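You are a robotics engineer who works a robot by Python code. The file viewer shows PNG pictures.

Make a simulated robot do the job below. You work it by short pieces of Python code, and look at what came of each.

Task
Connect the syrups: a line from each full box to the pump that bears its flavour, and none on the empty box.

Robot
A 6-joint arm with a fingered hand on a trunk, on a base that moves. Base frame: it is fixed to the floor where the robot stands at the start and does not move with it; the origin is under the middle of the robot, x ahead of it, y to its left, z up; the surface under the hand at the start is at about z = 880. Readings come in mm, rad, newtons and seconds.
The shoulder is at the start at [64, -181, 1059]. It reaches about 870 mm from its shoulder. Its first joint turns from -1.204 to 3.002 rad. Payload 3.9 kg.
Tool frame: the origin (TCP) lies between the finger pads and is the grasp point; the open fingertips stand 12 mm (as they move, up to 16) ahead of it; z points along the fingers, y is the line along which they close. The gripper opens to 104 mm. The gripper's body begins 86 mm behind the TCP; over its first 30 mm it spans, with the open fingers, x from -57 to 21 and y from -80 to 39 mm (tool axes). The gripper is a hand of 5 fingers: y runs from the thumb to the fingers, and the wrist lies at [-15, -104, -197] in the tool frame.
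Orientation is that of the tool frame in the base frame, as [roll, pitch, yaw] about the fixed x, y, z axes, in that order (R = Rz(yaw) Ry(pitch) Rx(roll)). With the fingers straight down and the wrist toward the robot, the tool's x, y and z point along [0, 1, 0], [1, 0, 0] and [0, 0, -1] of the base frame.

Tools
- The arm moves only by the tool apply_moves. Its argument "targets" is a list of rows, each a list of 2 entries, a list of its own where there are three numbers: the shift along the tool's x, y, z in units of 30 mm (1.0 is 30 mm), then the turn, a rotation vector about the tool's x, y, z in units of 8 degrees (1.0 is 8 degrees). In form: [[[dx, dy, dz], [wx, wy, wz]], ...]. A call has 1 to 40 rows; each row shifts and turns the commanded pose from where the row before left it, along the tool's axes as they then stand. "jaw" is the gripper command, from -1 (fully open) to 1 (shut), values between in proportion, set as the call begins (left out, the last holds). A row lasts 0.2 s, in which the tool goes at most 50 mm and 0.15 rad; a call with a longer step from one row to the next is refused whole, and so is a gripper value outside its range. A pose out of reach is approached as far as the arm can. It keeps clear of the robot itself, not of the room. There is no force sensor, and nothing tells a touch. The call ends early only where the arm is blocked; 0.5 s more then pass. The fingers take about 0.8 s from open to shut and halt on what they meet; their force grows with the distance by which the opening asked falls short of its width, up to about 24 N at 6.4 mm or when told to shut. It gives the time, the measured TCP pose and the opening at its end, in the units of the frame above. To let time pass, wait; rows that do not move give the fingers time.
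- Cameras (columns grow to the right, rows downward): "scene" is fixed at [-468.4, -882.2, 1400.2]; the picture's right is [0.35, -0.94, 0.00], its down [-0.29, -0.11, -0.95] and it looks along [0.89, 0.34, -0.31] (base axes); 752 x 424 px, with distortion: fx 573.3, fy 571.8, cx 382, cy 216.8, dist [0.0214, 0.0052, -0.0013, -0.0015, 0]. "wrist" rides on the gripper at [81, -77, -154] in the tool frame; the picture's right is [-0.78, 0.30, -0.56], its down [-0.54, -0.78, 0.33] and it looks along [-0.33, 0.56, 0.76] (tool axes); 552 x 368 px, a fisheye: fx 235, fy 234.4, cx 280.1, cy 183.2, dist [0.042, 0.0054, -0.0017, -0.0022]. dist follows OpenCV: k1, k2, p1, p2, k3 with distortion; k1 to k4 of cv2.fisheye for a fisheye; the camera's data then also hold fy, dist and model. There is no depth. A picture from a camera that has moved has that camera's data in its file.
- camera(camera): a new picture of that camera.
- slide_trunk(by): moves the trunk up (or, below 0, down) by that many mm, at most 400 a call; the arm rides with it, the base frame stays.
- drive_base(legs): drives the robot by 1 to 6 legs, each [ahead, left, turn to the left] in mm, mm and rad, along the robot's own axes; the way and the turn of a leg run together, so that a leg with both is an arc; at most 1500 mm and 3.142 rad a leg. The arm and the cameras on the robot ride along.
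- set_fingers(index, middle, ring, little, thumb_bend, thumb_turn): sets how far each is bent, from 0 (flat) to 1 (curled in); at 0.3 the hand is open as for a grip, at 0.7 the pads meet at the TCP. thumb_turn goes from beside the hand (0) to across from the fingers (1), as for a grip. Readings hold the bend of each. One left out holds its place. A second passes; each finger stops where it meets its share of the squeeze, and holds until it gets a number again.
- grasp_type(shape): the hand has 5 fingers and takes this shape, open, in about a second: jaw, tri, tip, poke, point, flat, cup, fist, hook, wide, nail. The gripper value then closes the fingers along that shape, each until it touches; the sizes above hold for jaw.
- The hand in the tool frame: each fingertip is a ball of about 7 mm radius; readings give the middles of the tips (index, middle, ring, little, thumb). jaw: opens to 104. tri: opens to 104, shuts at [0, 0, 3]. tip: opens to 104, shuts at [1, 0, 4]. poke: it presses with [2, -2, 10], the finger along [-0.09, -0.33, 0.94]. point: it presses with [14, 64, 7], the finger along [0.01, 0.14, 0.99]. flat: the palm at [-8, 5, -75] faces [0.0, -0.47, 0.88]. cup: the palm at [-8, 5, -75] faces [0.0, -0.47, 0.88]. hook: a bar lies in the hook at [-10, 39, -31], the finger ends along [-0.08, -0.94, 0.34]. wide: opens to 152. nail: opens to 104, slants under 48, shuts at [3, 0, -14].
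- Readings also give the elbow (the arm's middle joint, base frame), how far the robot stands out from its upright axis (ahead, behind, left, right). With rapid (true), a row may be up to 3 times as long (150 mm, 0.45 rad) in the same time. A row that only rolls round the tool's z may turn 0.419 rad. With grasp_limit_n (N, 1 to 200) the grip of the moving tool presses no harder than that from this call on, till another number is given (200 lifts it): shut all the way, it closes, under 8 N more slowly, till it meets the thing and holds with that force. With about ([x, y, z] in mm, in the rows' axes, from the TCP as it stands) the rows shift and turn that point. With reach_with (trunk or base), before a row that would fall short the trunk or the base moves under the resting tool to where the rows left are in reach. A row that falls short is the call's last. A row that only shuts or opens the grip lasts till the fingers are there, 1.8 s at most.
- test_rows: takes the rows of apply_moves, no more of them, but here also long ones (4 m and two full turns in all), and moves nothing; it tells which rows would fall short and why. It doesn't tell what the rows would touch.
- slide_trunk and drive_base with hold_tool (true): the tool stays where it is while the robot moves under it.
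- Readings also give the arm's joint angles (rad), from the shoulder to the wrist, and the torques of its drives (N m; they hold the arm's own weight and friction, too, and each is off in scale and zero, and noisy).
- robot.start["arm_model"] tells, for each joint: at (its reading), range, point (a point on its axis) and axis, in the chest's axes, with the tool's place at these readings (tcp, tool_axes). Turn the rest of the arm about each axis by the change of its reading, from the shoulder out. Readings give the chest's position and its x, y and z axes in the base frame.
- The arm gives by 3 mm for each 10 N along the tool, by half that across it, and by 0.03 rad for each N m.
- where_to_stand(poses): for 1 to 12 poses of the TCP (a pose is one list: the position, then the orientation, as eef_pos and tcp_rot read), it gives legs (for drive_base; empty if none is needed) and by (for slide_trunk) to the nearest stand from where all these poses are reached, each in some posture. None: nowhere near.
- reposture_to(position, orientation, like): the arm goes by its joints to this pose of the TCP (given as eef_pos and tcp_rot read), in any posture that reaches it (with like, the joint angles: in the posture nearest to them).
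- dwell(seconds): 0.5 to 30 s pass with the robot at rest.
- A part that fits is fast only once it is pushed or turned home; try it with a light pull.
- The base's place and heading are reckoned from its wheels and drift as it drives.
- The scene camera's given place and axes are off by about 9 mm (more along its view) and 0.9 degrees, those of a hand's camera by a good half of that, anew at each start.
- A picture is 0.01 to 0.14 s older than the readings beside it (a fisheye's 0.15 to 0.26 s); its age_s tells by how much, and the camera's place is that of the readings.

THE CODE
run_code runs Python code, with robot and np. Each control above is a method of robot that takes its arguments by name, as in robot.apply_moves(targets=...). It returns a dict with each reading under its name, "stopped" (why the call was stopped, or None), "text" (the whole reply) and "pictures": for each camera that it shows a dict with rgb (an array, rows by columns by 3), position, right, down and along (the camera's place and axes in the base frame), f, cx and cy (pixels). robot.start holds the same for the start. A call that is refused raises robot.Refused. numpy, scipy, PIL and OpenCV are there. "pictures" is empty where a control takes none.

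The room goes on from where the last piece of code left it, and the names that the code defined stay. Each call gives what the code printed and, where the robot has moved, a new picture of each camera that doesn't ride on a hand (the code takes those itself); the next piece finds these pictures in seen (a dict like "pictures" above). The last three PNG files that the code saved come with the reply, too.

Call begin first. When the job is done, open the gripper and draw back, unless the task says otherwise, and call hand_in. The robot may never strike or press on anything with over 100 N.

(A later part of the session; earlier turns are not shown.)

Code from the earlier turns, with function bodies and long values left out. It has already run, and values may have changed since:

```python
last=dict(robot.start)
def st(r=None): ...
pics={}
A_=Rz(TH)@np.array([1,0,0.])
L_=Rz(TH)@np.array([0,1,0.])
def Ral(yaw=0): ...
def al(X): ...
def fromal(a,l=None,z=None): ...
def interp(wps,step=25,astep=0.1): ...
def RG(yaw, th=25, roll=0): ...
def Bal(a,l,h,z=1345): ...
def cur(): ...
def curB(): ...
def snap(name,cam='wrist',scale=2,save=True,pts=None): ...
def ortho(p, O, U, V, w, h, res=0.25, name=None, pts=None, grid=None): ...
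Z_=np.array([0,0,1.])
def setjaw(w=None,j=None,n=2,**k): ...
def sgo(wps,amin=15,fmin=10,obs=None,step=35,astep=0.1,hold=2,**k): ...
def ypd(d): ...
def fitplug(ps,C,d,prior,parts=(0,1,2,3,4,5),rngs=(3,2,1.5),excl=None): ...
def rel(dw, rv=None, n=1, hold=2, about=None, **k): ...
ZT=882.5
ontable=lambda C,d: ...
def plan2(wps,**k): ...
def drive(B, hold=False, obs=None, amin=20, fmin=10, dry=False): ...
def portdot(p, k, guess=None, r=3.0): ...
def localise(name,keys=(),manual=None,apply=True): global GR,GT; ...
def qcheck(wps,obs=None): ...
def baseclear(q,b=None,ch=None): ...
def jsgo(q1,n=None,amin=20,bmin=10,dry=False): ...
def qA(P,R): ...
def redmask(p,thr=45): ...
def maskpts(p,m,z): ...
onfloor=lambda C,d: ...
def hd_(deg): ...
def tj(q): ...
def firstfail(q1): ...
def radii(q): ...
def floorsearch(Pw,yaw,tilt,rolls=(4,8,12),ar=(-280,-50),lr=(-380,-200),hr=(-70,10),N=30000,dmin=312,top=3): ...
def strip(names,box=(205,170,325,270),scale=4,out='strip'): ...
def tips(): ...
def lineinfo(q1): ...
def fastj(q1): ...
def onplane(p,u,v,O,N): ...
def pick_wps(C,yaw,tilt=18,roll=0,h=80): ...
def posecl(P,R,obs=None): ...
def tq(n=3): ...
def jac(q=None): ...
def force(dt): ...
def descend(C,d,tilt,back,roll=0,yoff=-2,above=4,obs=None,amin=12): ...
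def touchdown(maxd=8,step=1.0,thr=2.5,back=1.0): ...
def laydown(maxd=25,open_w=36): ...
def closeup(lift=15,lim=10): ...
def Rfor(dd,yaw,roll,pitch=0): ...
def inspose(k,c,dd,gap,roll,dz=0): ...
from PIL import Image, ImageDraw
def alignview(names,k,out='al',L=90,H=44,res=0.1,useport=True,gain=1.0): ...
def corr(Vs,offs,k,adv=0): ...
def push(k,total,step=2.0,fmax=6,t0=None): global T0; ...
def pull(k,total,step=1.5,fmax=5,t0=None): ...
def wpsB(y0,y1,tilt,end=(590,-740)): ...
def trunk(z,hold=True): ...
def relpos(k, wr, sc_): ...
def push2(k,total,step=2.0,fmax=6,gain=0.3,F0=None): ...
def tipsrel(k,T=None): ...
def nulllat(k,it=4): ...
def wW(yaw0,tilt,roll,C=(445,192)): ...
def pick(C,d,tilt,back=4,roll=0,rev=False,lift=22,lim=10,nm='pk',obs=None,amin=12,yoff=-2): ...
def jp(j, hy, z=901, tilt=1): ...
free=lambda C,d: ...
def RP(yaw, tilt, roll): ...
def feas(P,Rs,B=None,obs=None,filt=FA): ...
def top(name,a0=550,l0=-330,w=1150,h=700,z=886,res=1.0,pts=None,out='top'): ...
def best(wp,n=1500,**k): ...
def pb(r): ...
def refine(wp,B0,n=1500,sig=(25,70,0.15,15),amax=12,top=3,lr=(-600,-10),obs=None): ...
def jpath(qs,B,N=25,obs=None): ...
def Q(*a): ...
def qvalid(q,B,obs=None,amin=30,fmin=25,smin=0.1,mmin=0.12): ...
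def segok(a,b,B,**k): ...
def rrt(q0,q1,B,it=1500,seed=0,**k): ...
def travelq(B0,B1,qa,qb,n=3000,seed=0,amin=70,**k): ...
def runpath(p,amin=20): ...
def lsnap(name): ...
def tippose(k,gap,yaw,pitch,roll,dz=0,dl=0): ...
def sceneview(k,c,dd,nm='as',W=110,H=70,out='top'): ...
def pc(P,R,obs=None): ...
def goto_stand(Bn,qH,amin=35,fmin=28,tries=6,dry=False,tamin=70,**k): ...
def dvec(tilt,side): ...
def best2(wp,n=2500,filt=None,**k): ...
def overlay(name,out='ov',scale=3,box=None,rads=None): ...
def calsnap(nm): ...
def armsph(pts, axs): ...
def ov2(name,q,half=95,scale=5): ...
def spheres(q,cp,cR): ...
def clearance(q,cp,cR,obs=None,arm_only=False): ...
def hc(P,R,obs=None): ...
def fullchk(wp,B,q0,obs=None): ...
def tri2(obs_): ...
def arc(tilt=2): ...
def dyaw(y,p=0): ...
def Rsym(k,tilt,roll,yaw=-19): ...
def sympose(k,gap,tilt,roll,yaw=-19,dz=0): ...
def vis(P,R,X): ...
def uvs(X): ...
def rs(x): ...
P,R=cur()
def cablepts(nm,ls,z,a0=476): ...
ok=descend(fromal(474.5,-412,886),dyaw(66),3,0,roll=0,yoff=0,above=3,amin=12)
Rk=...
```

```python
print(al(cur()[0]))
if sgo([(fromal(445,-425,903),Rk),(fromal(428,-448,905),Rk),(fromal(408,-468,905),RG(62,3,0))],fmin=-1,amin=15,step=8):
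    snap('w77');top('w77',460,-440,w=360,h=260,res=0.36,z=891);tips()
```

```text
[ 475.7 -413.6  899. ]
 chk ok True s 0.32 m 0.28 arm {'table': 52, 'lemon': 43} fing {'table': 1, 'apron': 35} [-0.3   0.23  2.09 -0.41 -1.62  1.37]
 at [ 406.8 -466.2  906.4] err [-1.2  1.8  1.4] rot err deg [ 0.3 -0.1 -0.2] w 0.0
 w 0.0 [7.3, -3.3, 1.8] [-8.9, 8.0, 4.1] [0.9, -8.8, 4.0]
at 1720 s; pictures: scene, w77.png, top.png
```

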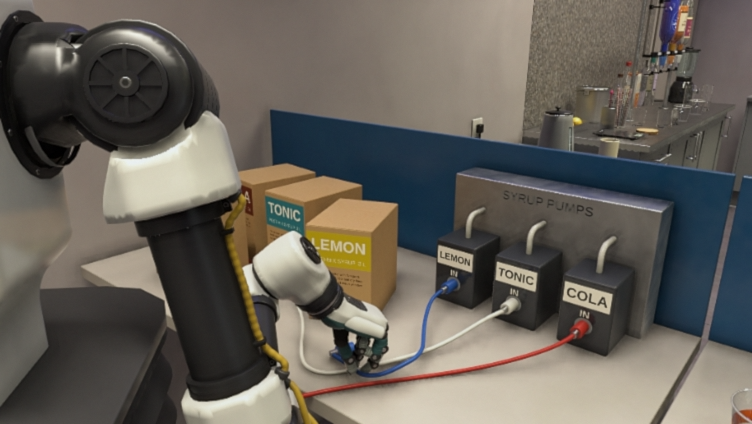

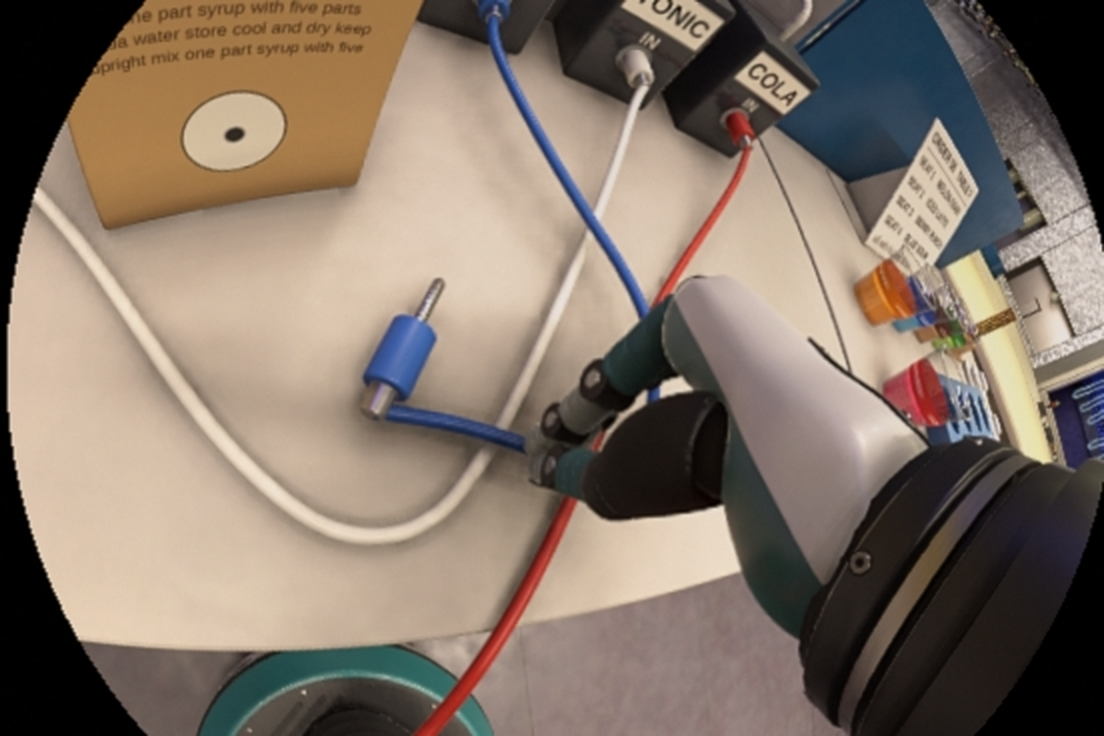

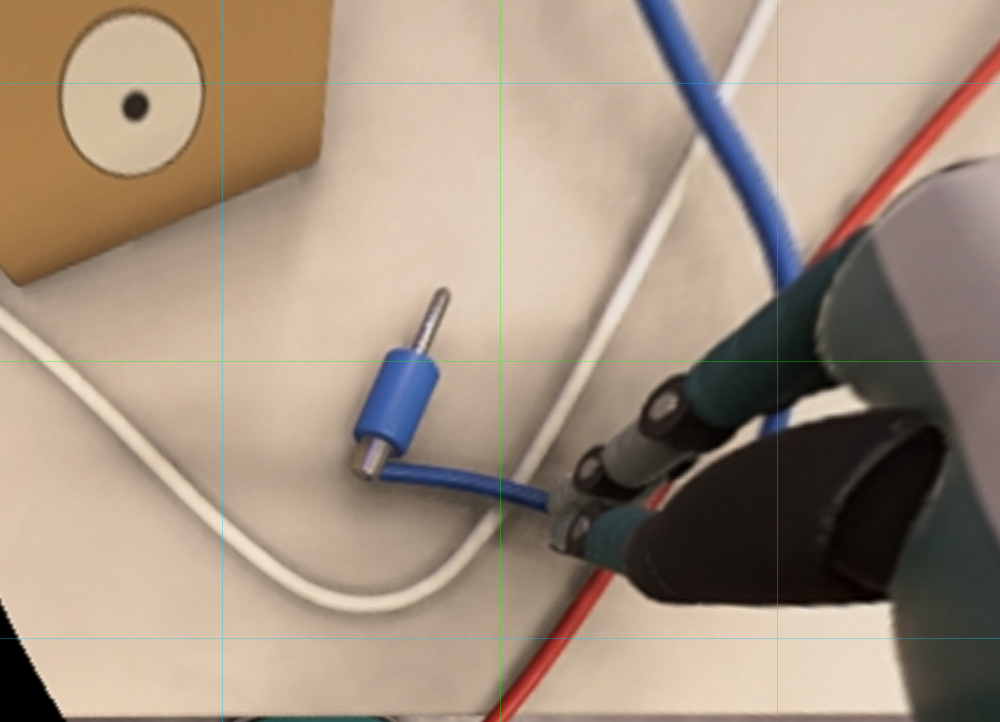

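```python
Rk=RG(62,3,0)
if sgo([(fromal(412,-438,908),Rk),(fromal(420,-440,940),Rk)],fmin=2,amin=15,step=8):
    snap('w78')
    if sgo([(fromal(412,-470,940),Rk),(fromal(412,-488,938),Rk)],fmin=2,amin=15,step=8):
        snap('w79');tips()
```

```text
chk ok True s 0.31 m 0.16 arm {'table': 58} fing {'table': 9} [-0.17  0.19  2.1  -0.44 -1.72  1.26]
 at [ 420.9 -441.8  939.7] err [ 0.9 -1.8 -0.3] rot err deg [-0.4  0.1 -0.1] w 0.0
 chk ok True s 0.23 m 0.25 arm {} fing {} [-0.34  0.38  2.21 -0.29 -1.71  1.43]
 at [ 411.2 -488.5  937.2] err [-0.8 -0.5 -0.8] rot err deg [ 0.1 -0.2  0.2] w 0.0
 w 0.0 [7.3, -3.3, 1.8] [-8.9, 8.0, 4.1] [0.0, -8.1, 3.8]
at 1724 s; pictures: scene, w78.png, w79.png
```

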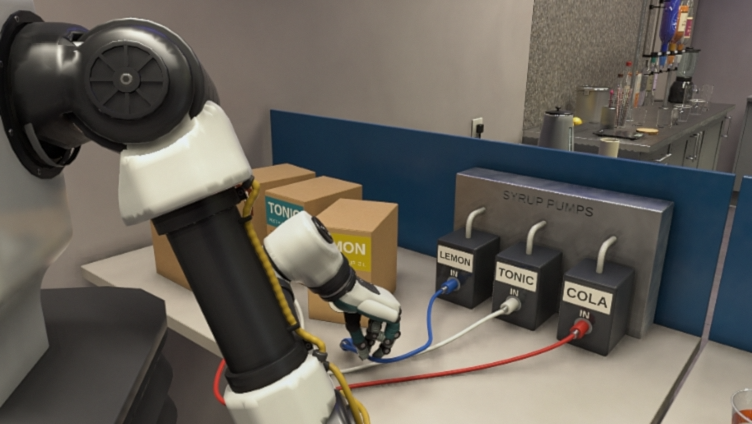

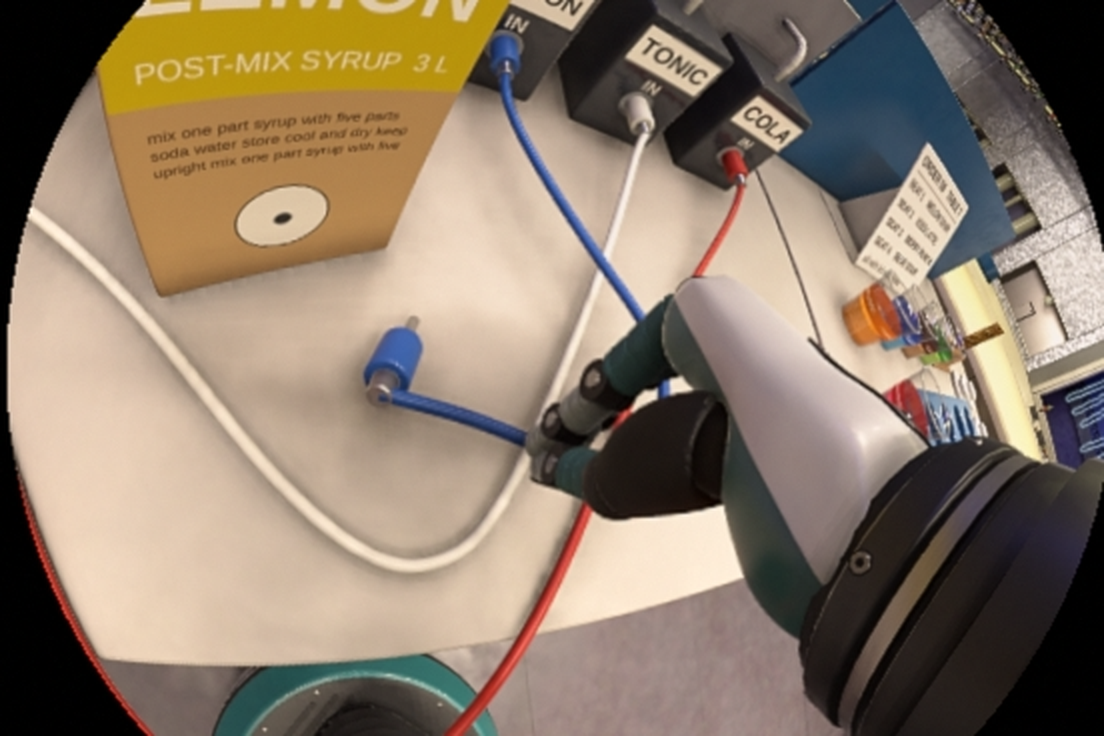

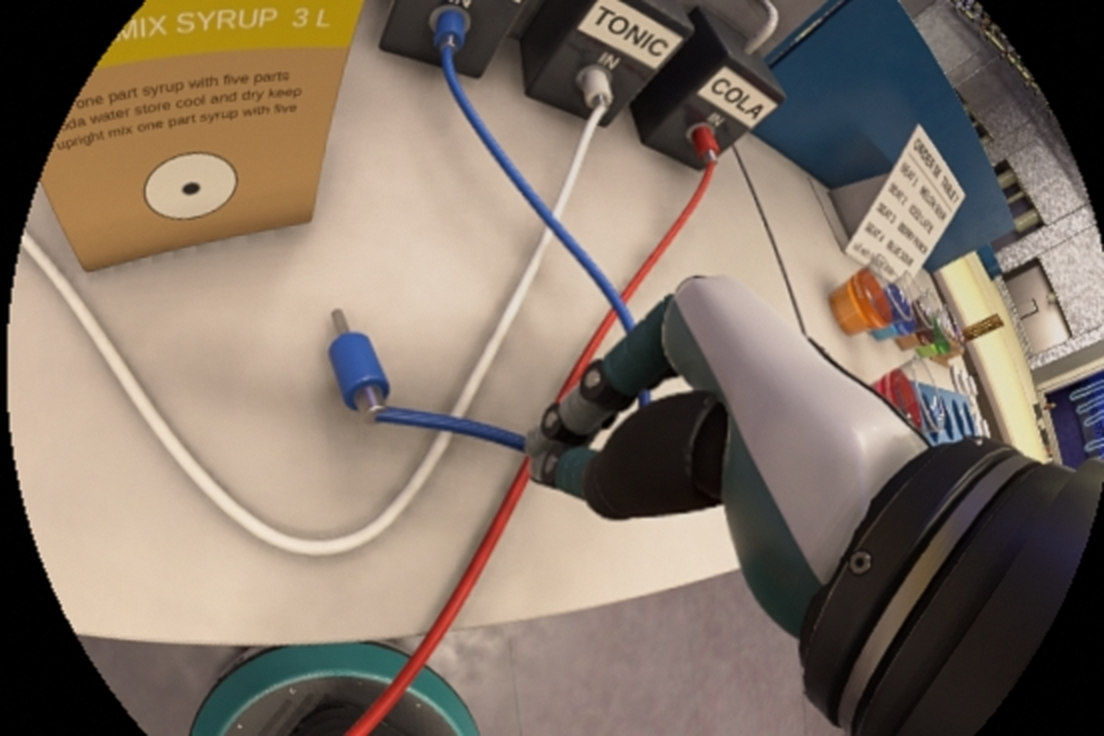

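```python
if sgo([(fromal(405,-490,920),Rk),(fromal(402,-484,904),Rk)],fmin=2,amin=15,step=8):
    snap('w80');top('w80',460,-440,w=360,h=260,res=0.36,z=891)
```

```text
chk ok True s 0.24 m 0.30 arm {'table': 55} fing {'table': 7} [-0.36  0.27  2.13 -0.38 -1.6   1.41]
 at [ 402.2 -482.5  905.2] err [0.2 1.5 1.2] rot err deg [ 0.  -0.3  0.2] w 0.0
at 1726 s; pictures: scene, w80.png, top.png
```

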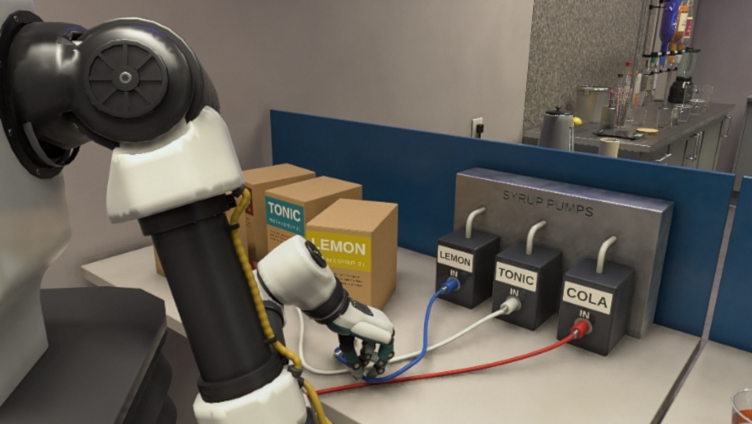

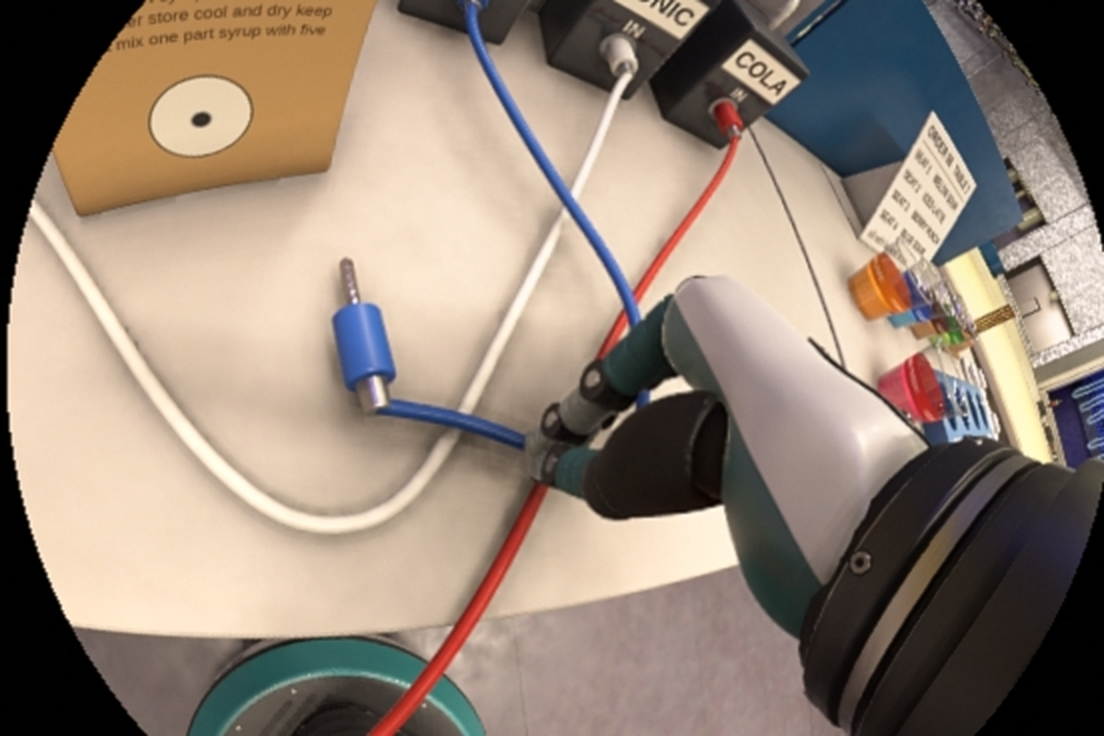

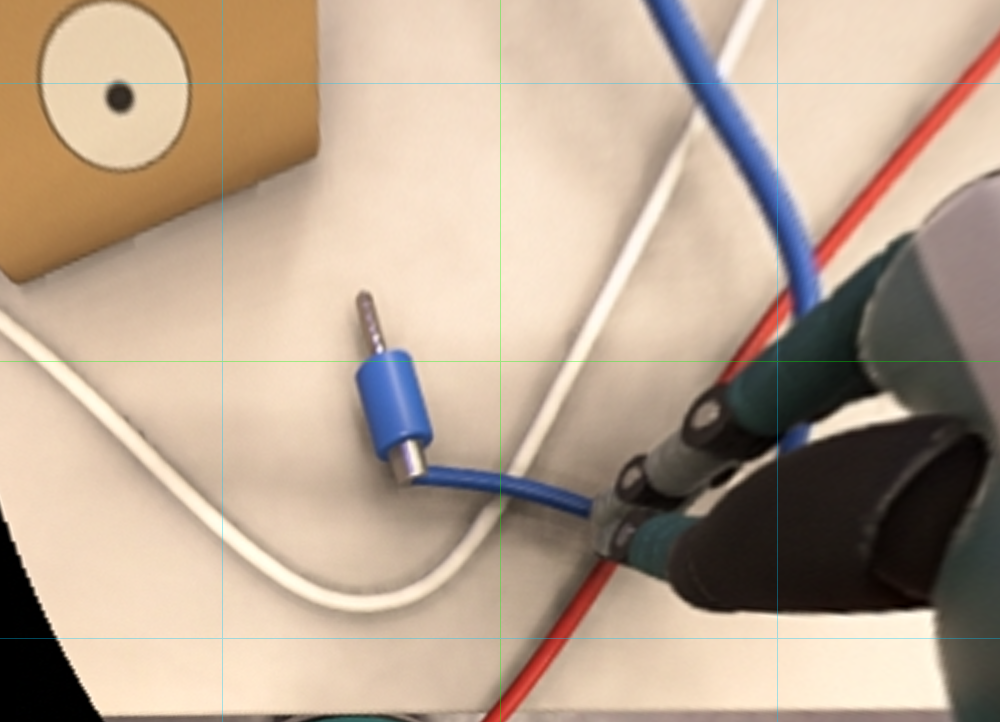

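```python
setjaw(8,n=2);setjaw(18,n=2);snap('w81');setjaw(40,n=3)
snap('w82')
```

```text
jaw w 11.1 [7.6, 10.6, 3.1] [-6.8, 13.2, 3.8] [0.9, -8.6, 1.5]
 jaw w 17.2 [9.0, 15.3, 4.4] [-9.7, 17.0, 4.3] [-0.4, -17.0, 2.6]
 jaw w 42.1 [8.7, 27.8, 4.6] [-8.0, 27.7, 3.9] [0.1, -29.3, 3.0]
at 1731 s; pictures: scene, w81.png, w82.png
```

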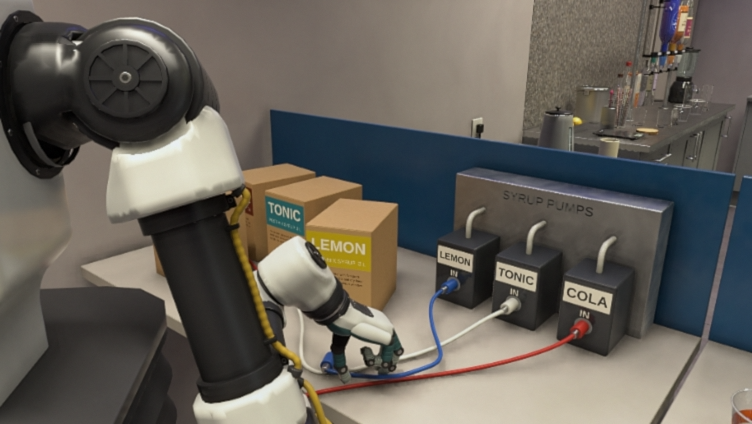

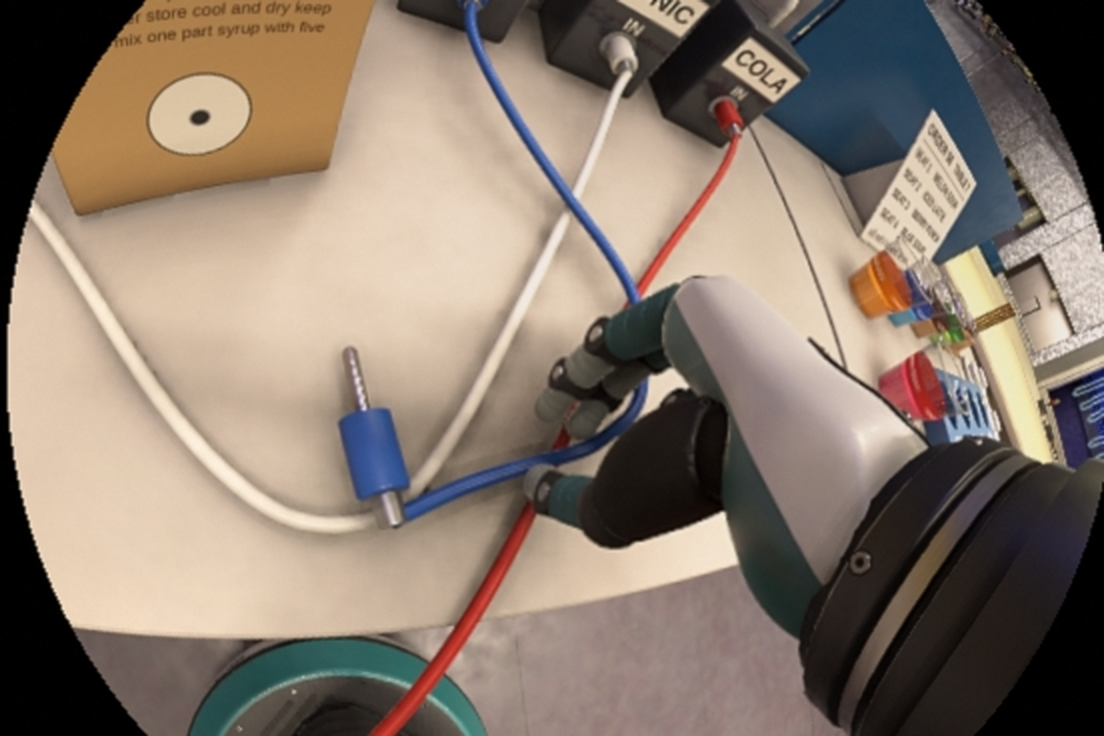

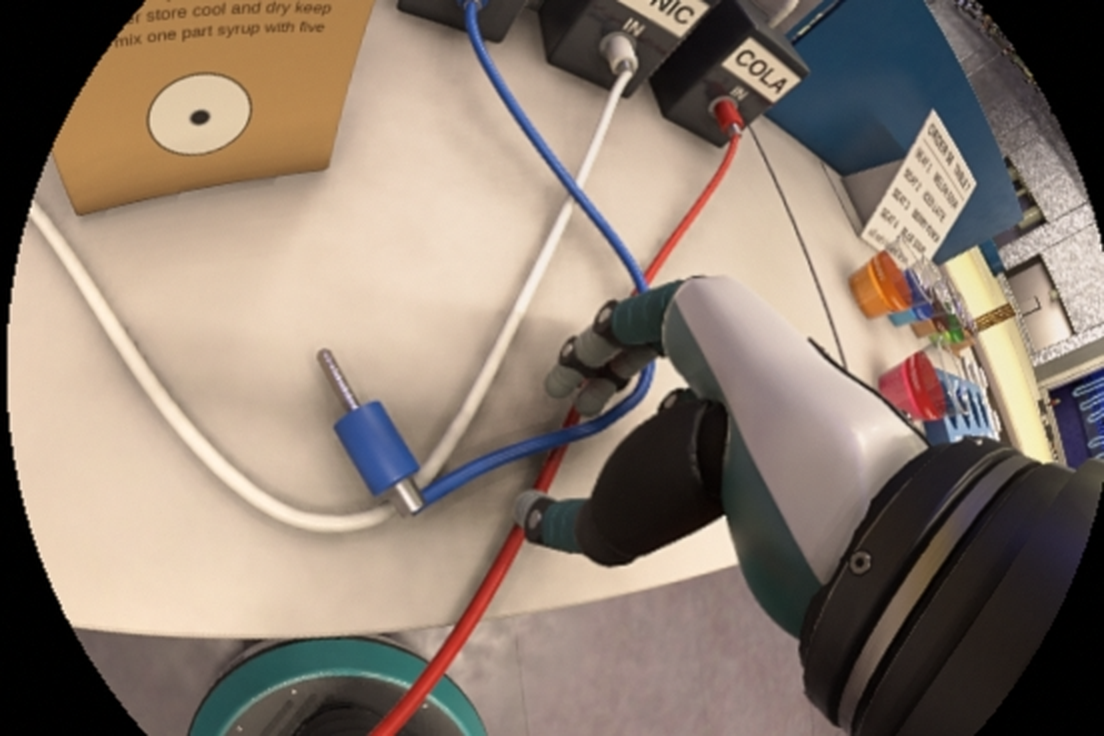

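```python
setjaw(62,n=3);snap('w83',save=False)
P,R=cur();ok=sgo([(P+Z_*45+A_*6,R)],fmin=2,amin=15,step=8)
snap('w84');top('w84',440,-440,w=360,h=260,res=0.36,z=891)
```

```text
jaw w 65.0 [9.1, 39.3, 4.4] [-9.5, 39.9, 3.3] [0.4, -41.0, 3.1]
 chk ok True s 0.23 m 0.26 arm {'table': 55} fing {'table': 8} [-0.33  0.36  2.24 -0.31 -1.75  1.4 ]
 at [ 407.8 -483.9  949.1] err [-0.1 -0.4  0.2] rot err deg [ 0.1  0.4 -0.1] w 65.0
at 1734 s; pictures: scene, w84.png, top.png
```

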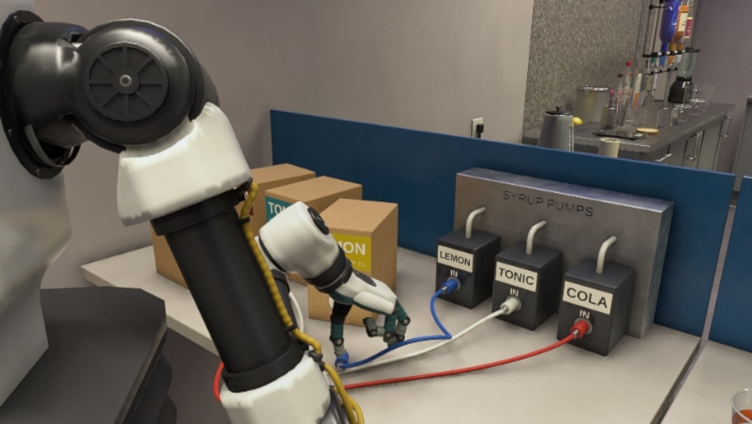

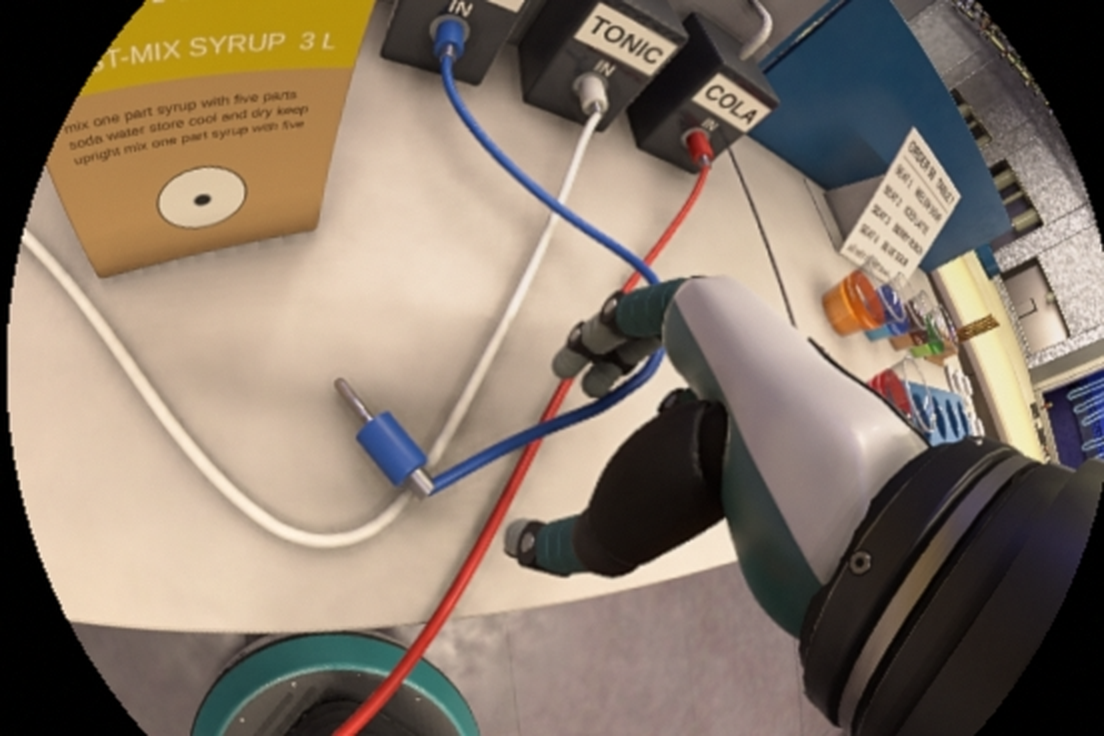

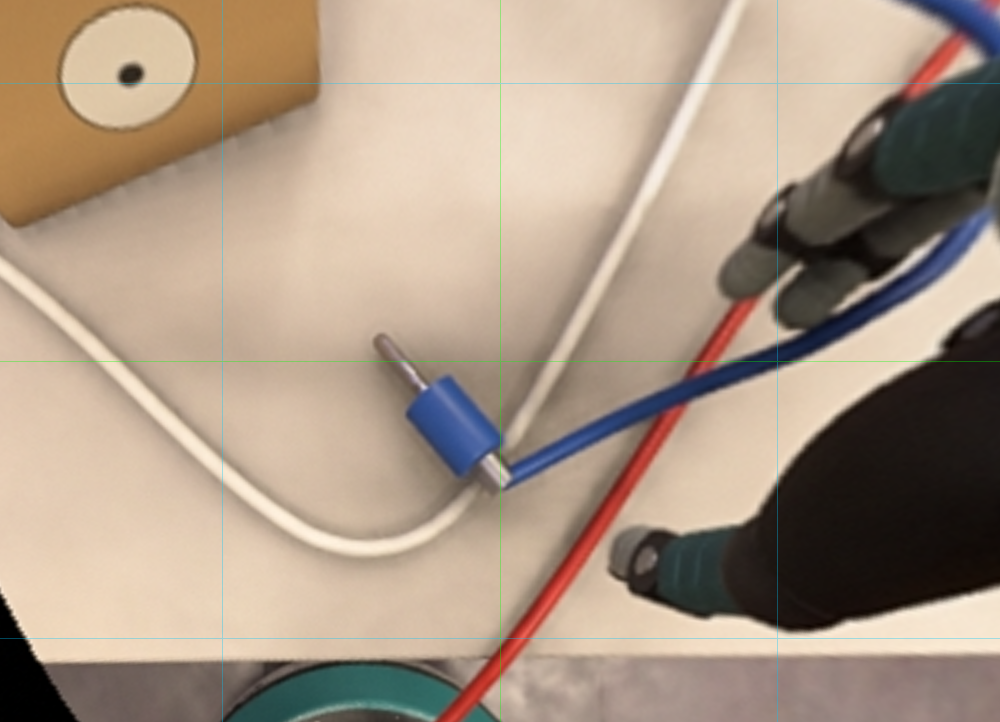

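```python
P,R=cur();ok=sgo([(fromal(414,-482,912),R)],fmin=2,amin=15,step=8)
snap('w85')
ok=sgo([(fromal(444,-470,912),R)],fmin=2,amin=15,step=5)
snap('w86');top('w86',460,-440,w=360,h=260,res=0.36,z=891)
```

```text
chk ok True s 0.23 m 0.25 arm {} fing {'table': 15} [-0.33  0.32  2.12 -0.33 -1.63  1.41]
 at [ 415.2 -481.5  913.2] err [1.2 0.5 1.2] rot err deg [-0.1  0.1 -0.1] w 65.0
 chk ok True s 0.29 m 0.37 arm {} fing {'table': 15} [-0.24  0.35  2.04 -0.29 -1.63  1.4 ]
 at [ 443.9 -469.3  911.6] err [-0.1  0.7 -0.4] rot err deg [-0.2  0.2  0.1] w 65.0
at 1738 s; pictures: scene, w85.png, w86.png, top.png
```

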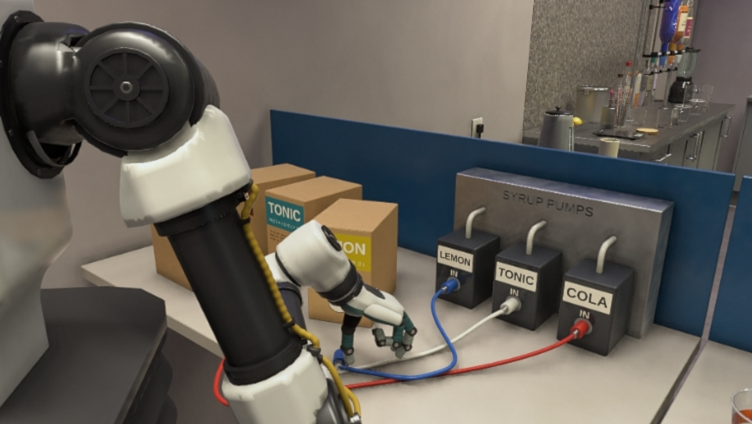

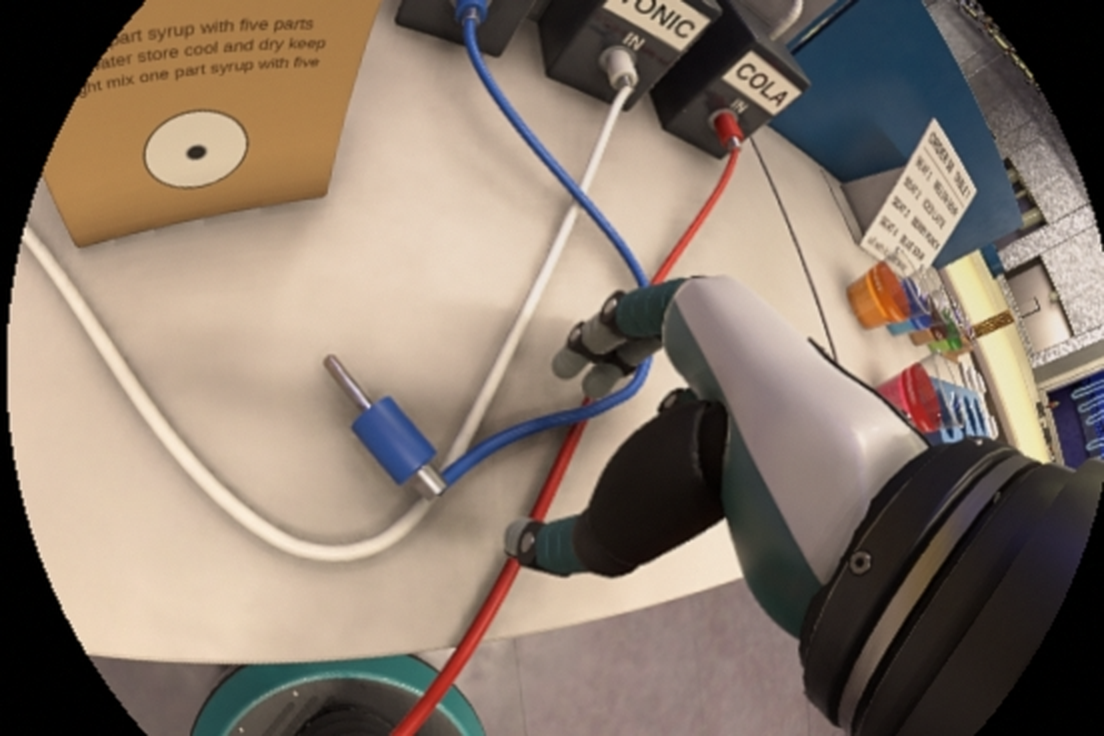

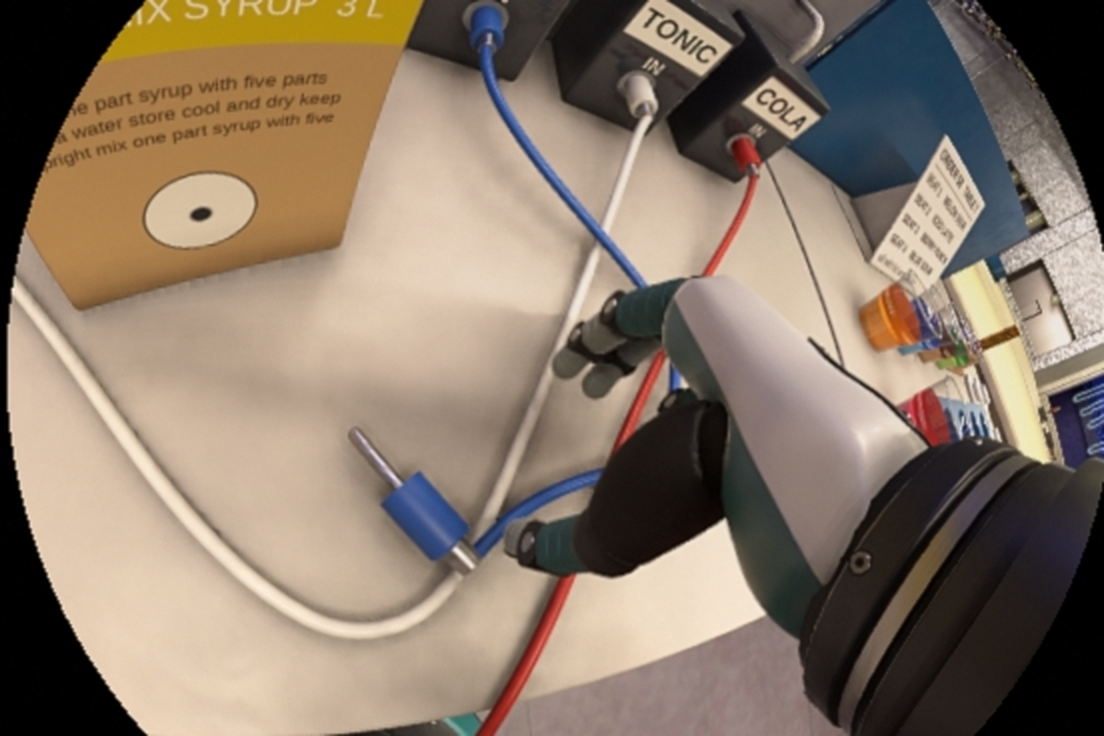

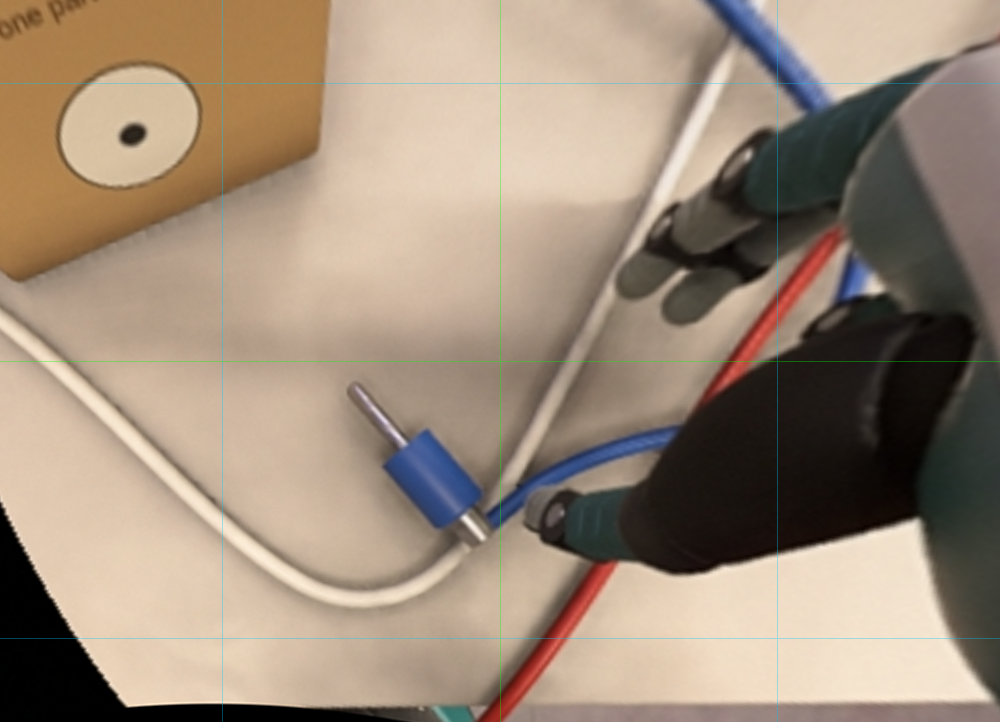

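```python
P,R=cur();ok=sgo([(P+Z_*30-L_*4,R),(fromal(450,-465,965),RG(64,5,2))],fmin=2,amin=15,step=10)
snap('w87');CG,dG,e=fitplug(['w87'],fromal(416,-416,892.5),dyaw(40),lambda C,d:np.array([(C[2]-ZT-10.5)/1.5,(d[2]+0.03)/0.04]));print(al(CG),ypd(dG),e)
k='bl';tilt=13;c=np.array([3,-1,0.5]);dd=dvec(tilt,-1);tipT=c+dd*45
Pk=CG.copy();Pk[2]=894;Rk=RG(52,tilt,0)
wpB=[(Pk+[0,0,35],Rk),(Pk,Rk),(Pk+[0,0,40],RG(50,tilt,6)),tippose(k,50,0,0,18,dz=3),tippose(k,-18,0,0,18),sympose(k,52,22,14),sympose(k,36,22,14)]
print([int(hc(P_,R_)[0]) for P_,R_ in interp(wpB)])
rr=refine(wpB,Bal(-230,-230,0.38),n=1000,sig=(40,90,0.2,5),top=6)
if rr:fullchk(wpB,rr[0][0],rr[0][1])
```

```text
chk ok True s 0.21 m 0.24 arm {} fing {'table': 14} [-0.22  0.5   2.19 -0.11 -1.77  1.44]
 at [ 450.1 -465.6  964.4] err [ 0.1 -0.6 -0.6] rot err deg [ 0.2 -0.2 -0.2] w 65.0
[ 417.8 -413.6  893.3] (40.1, -2.8) 0.23
[97, 97, 97, 96, 96, 86, 76, 67, 59, 51, 44, 28, 18, 16, 17, 18, 20, 23, 20]
a,l [-232.4 -198.8] h 0.26 z 1345 | sc 1.32 s 0.29 m 0.38 cl 64 [-0.05  0.74  1.66  0.14 -1.25  1.49] [ 0.54  0.39  1.11 -0.15 -1.58  2.02]
a,l [-267.5 -234.1] h 0.37 z 1345 | sc 1.32 s 0.23 m 0.42 cl 65 [-0.06  0.81  1.59  0.18 -1.23  1.58] [ 0.6   0.46  0.97 -0.11 -1.54  2.07]
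a,l [-233.2 -187.8] h 0.26 z 1345 | sc 1.32 s 0.27 m 0.39 cl 64 [-0.08  0.78  1.66  0.17 -1.22  1.51] [ 0.53  0.41  1.12 -0.13 -1.58  2.01]
a,l [-225.8 -189.8] h 0.21 z 1342 | sc 1.32 s 0.30 m 0.37 cl 64 [ 0.    0.68  1.65  0.12 -1.26  1.41] [ 0.56  0.34  1.11 -0.19 -1.58  1.98]
a,l [-233.6 -195.1] h 0.26 z 1341 | sc 1.32 s 0.28 m 0.38 cl 64 [-0.07  0.77  1.67  0.16 -1.24  1.5 ] [ 0.54  0.4   1.12 -0.14 -1.59  2.01]
a,l [-216.1 -177.9] h 0.17 z 1345 | sc 1.32 s 0.31 m 0.38 cl 63 [ 0.02  0.65  1.65  0.1  -1.25  1.36] [ 0.56  0.31  1.12 -0.21 -1.57  1.96]
   full {'lemon': (16, 32)}
at 1740 s; pictures: scene, w87.png
```

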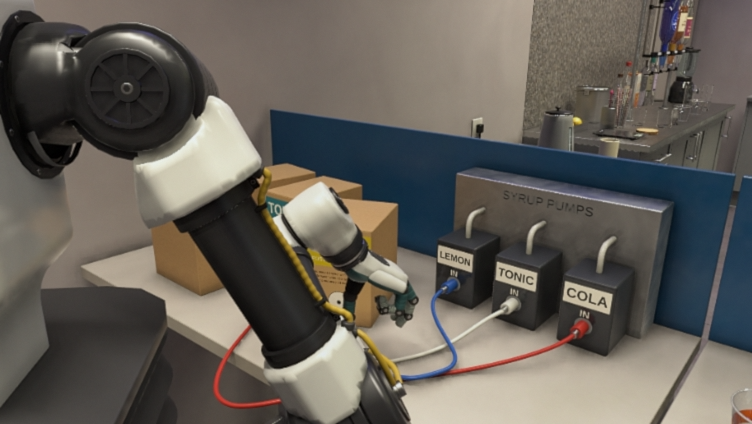

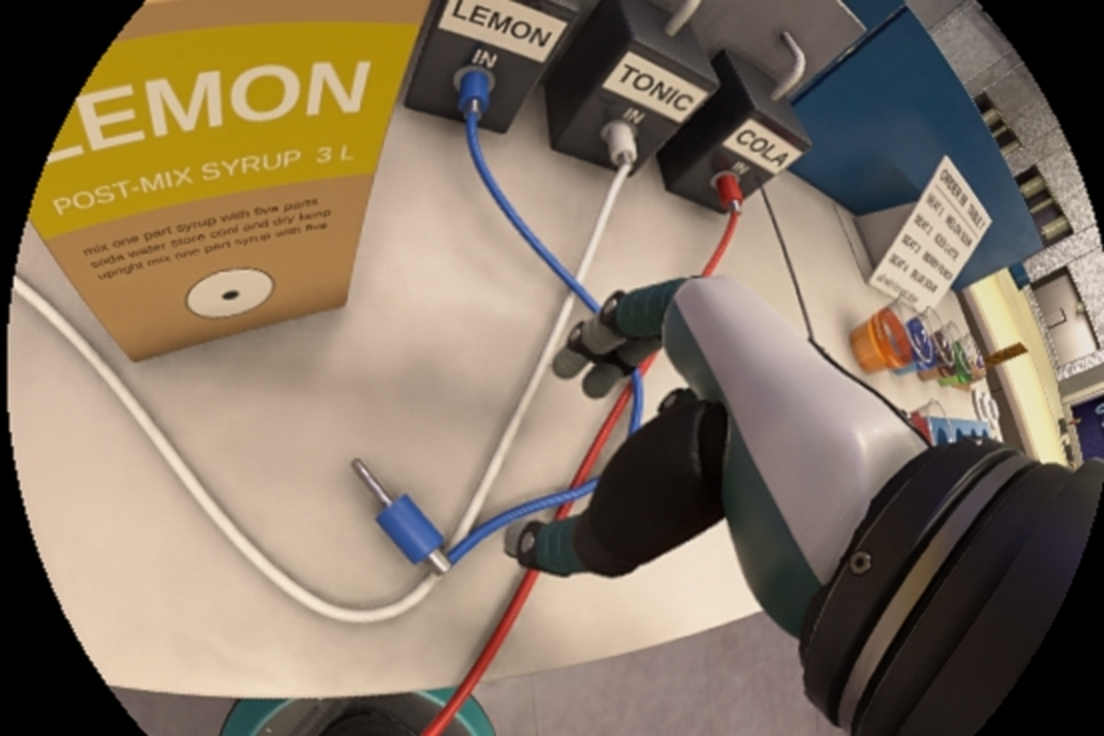

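```python
ok=drive(Bal(-232,-205,0.27),hold=True)
if ok:
    st();lsnap('w88');localise('w88',keys=['bl'],manual=None,apply=False)
```

```text
hold IK fails at 7 [-0.55  1.12  0.    2.17  0.32 -1.46  1.96]
at 1740 s; pictures: none, as the robot has not moved
```

```python
b=al([*curB()[:2],0])
ok=drive(Bal(-190,b[1],0.27),hold=True)
if ok: ok=drive(Bal(-232,-205,0.27),hold=True)
if ok:
    st();lsnap('w88');localise('w88',keys=['bl'],manual=None,apply=False)
```

```text
drive chk s 0.21 m 0.24 {} {} tcp end [ 450.9 -472.3  966.7] [ 0.34  0.25  1.59 -0.24 -1.54  1.02]
 base [-195.1 -430.6] 0.27 tcp [ 446.6 -467.9  963.5] stop None w 65.0
 drive chk s 0.22 m 0.47 {} {} tcp end [ 445.8 -469.7  967.9] [-0.05  0.98  1.59  0.45 -1.19  1.22]
 base [-229.7 -199.4] 0.272 tcp [ 446.1 -461.8  964.1] stop None w 65.0
t 1750.0 pos [250.4, -624.3, 964.1] rot [-3.106, -0.089, 0.716] w 65.0 stop None 
  q [-0.054, 0.981, 0.0, 1.593, 0.445, -1.192, 1.225] tau [6.23, 11.23, -0.21, 5.03, -1.12, 0.14, 0.05] elbow [-150.4, -563.0, 1164.9]
   bl sc 0.90 off [-1.2  2.8 -6. ]
 localise base shift [ 4.3 -1.1  0. ] yaw -0.02 tcp shift [ 4.2 -1.3  0. ] res px [[0.0, -0.0]]
at 1750 s; pictures: scene, w88.png
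```

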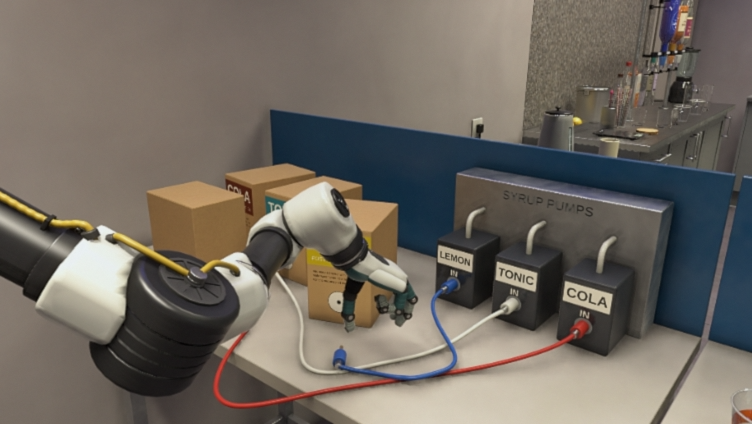

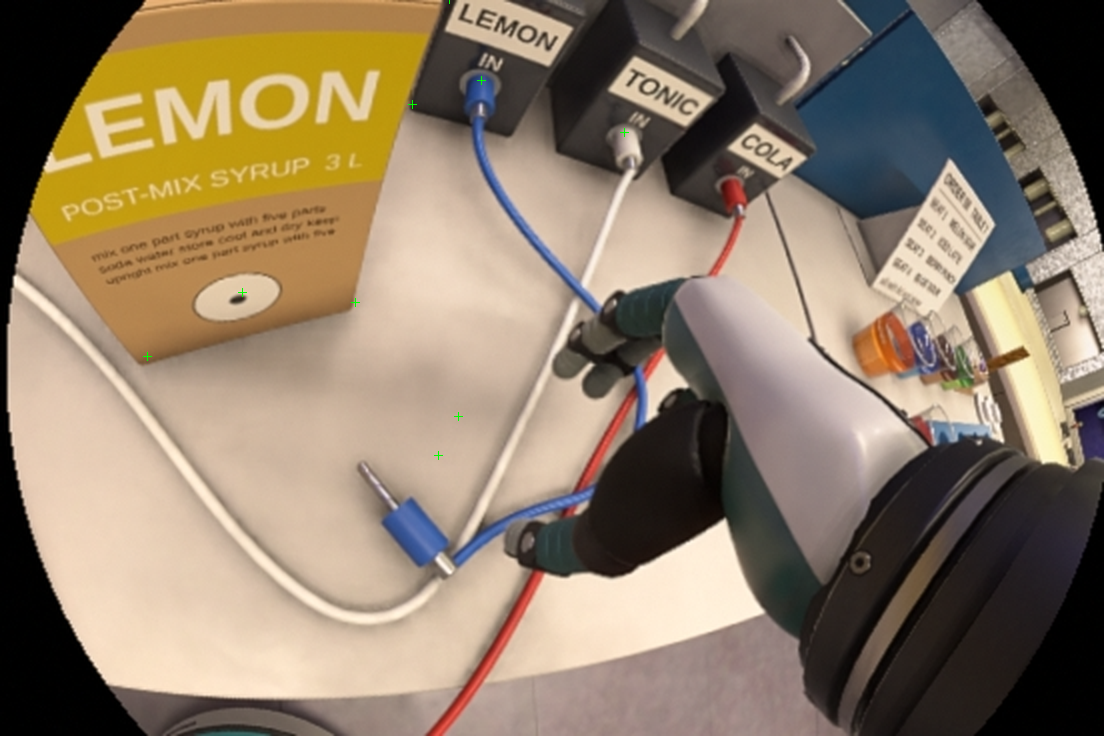

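```python
localise('w88',keys=['bl'],manual={'Lbfl':(144,365),'Lbfr':(351,309),'pl':(479,86),'pt':(623,138)})
pri=lambda C,d:np.array([(C[2]-ZT-10.7)/1.0,(d[2]+0.04)/0.03])
CG,dG,e=fitplug(['w88'],CG,dG,pri);print(al(CG),ypd(dG),e)
setjaw(30,n=3,grasp_limit_n=10)
Rk=RG(50,13,0);P=CG-dyaw(50)*2;P[2]=930
if sgo([(P+Z_*20,Rk),(P,Rk)],fmin=10,step=15):
    snap('w89');CG,dG,e=fitplug(['w89'],CG,dG,pri);print(al(CG),ypd(dG),e)
    Pd=CG-dyaw(50)*2-Ral(50)[:,1]*1;Pd[2]=895
    TT=np.array(last['fingertips'],float)[[0,1,4]]@Rk.T+Pd;print(al(TT[0]),al(TT[1]),al(TT[2]))
    top('w89',420,-420,w=160,h=130,res=0.16,z=887,pts=np.c_[TT[:,:2],[887]*3])
```

```text
bl sc 0.90 off [-1.2  2.8 -6. ]
 localise base shift [ 3.3 -5.5  1.2] yaw 0.30 tcp shift [ 4.6 -1.9  1.2] res px [[-0.0, 0.2], [-0.5, -1.0], [0.1, -0.2], [0.5, -0.8], [0.5, -0.9]]
[ 417.7 -415.6  893. ] (40.3, -3.4) 0.26
 jaw w 31.5 [7.5, 22.0, 4.0] [-8.9, 22.3, 3.3] [0.1, -21.8, 3.0]
 chk ok True s 0.21 m 0.69 arm {} fing {'table': 32} [-0.1   0.76  1.7   0.13 -1.28  1.57]
 at [ 418.3 -417.1  931.2] err [1.9 0.  1.2] rot err deg [ 0.2 -0.3 -0. ] w 31.5
[ 417.4 -415.3  893. ] (41.2, -2.8) 0.18
[ 439.  -425.3  892.8] [ 428.9 -437.9  889.8] [ 399.6 -402.9  892.2]
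at 1753 s; pictures: scene, w89.png, top.png
```

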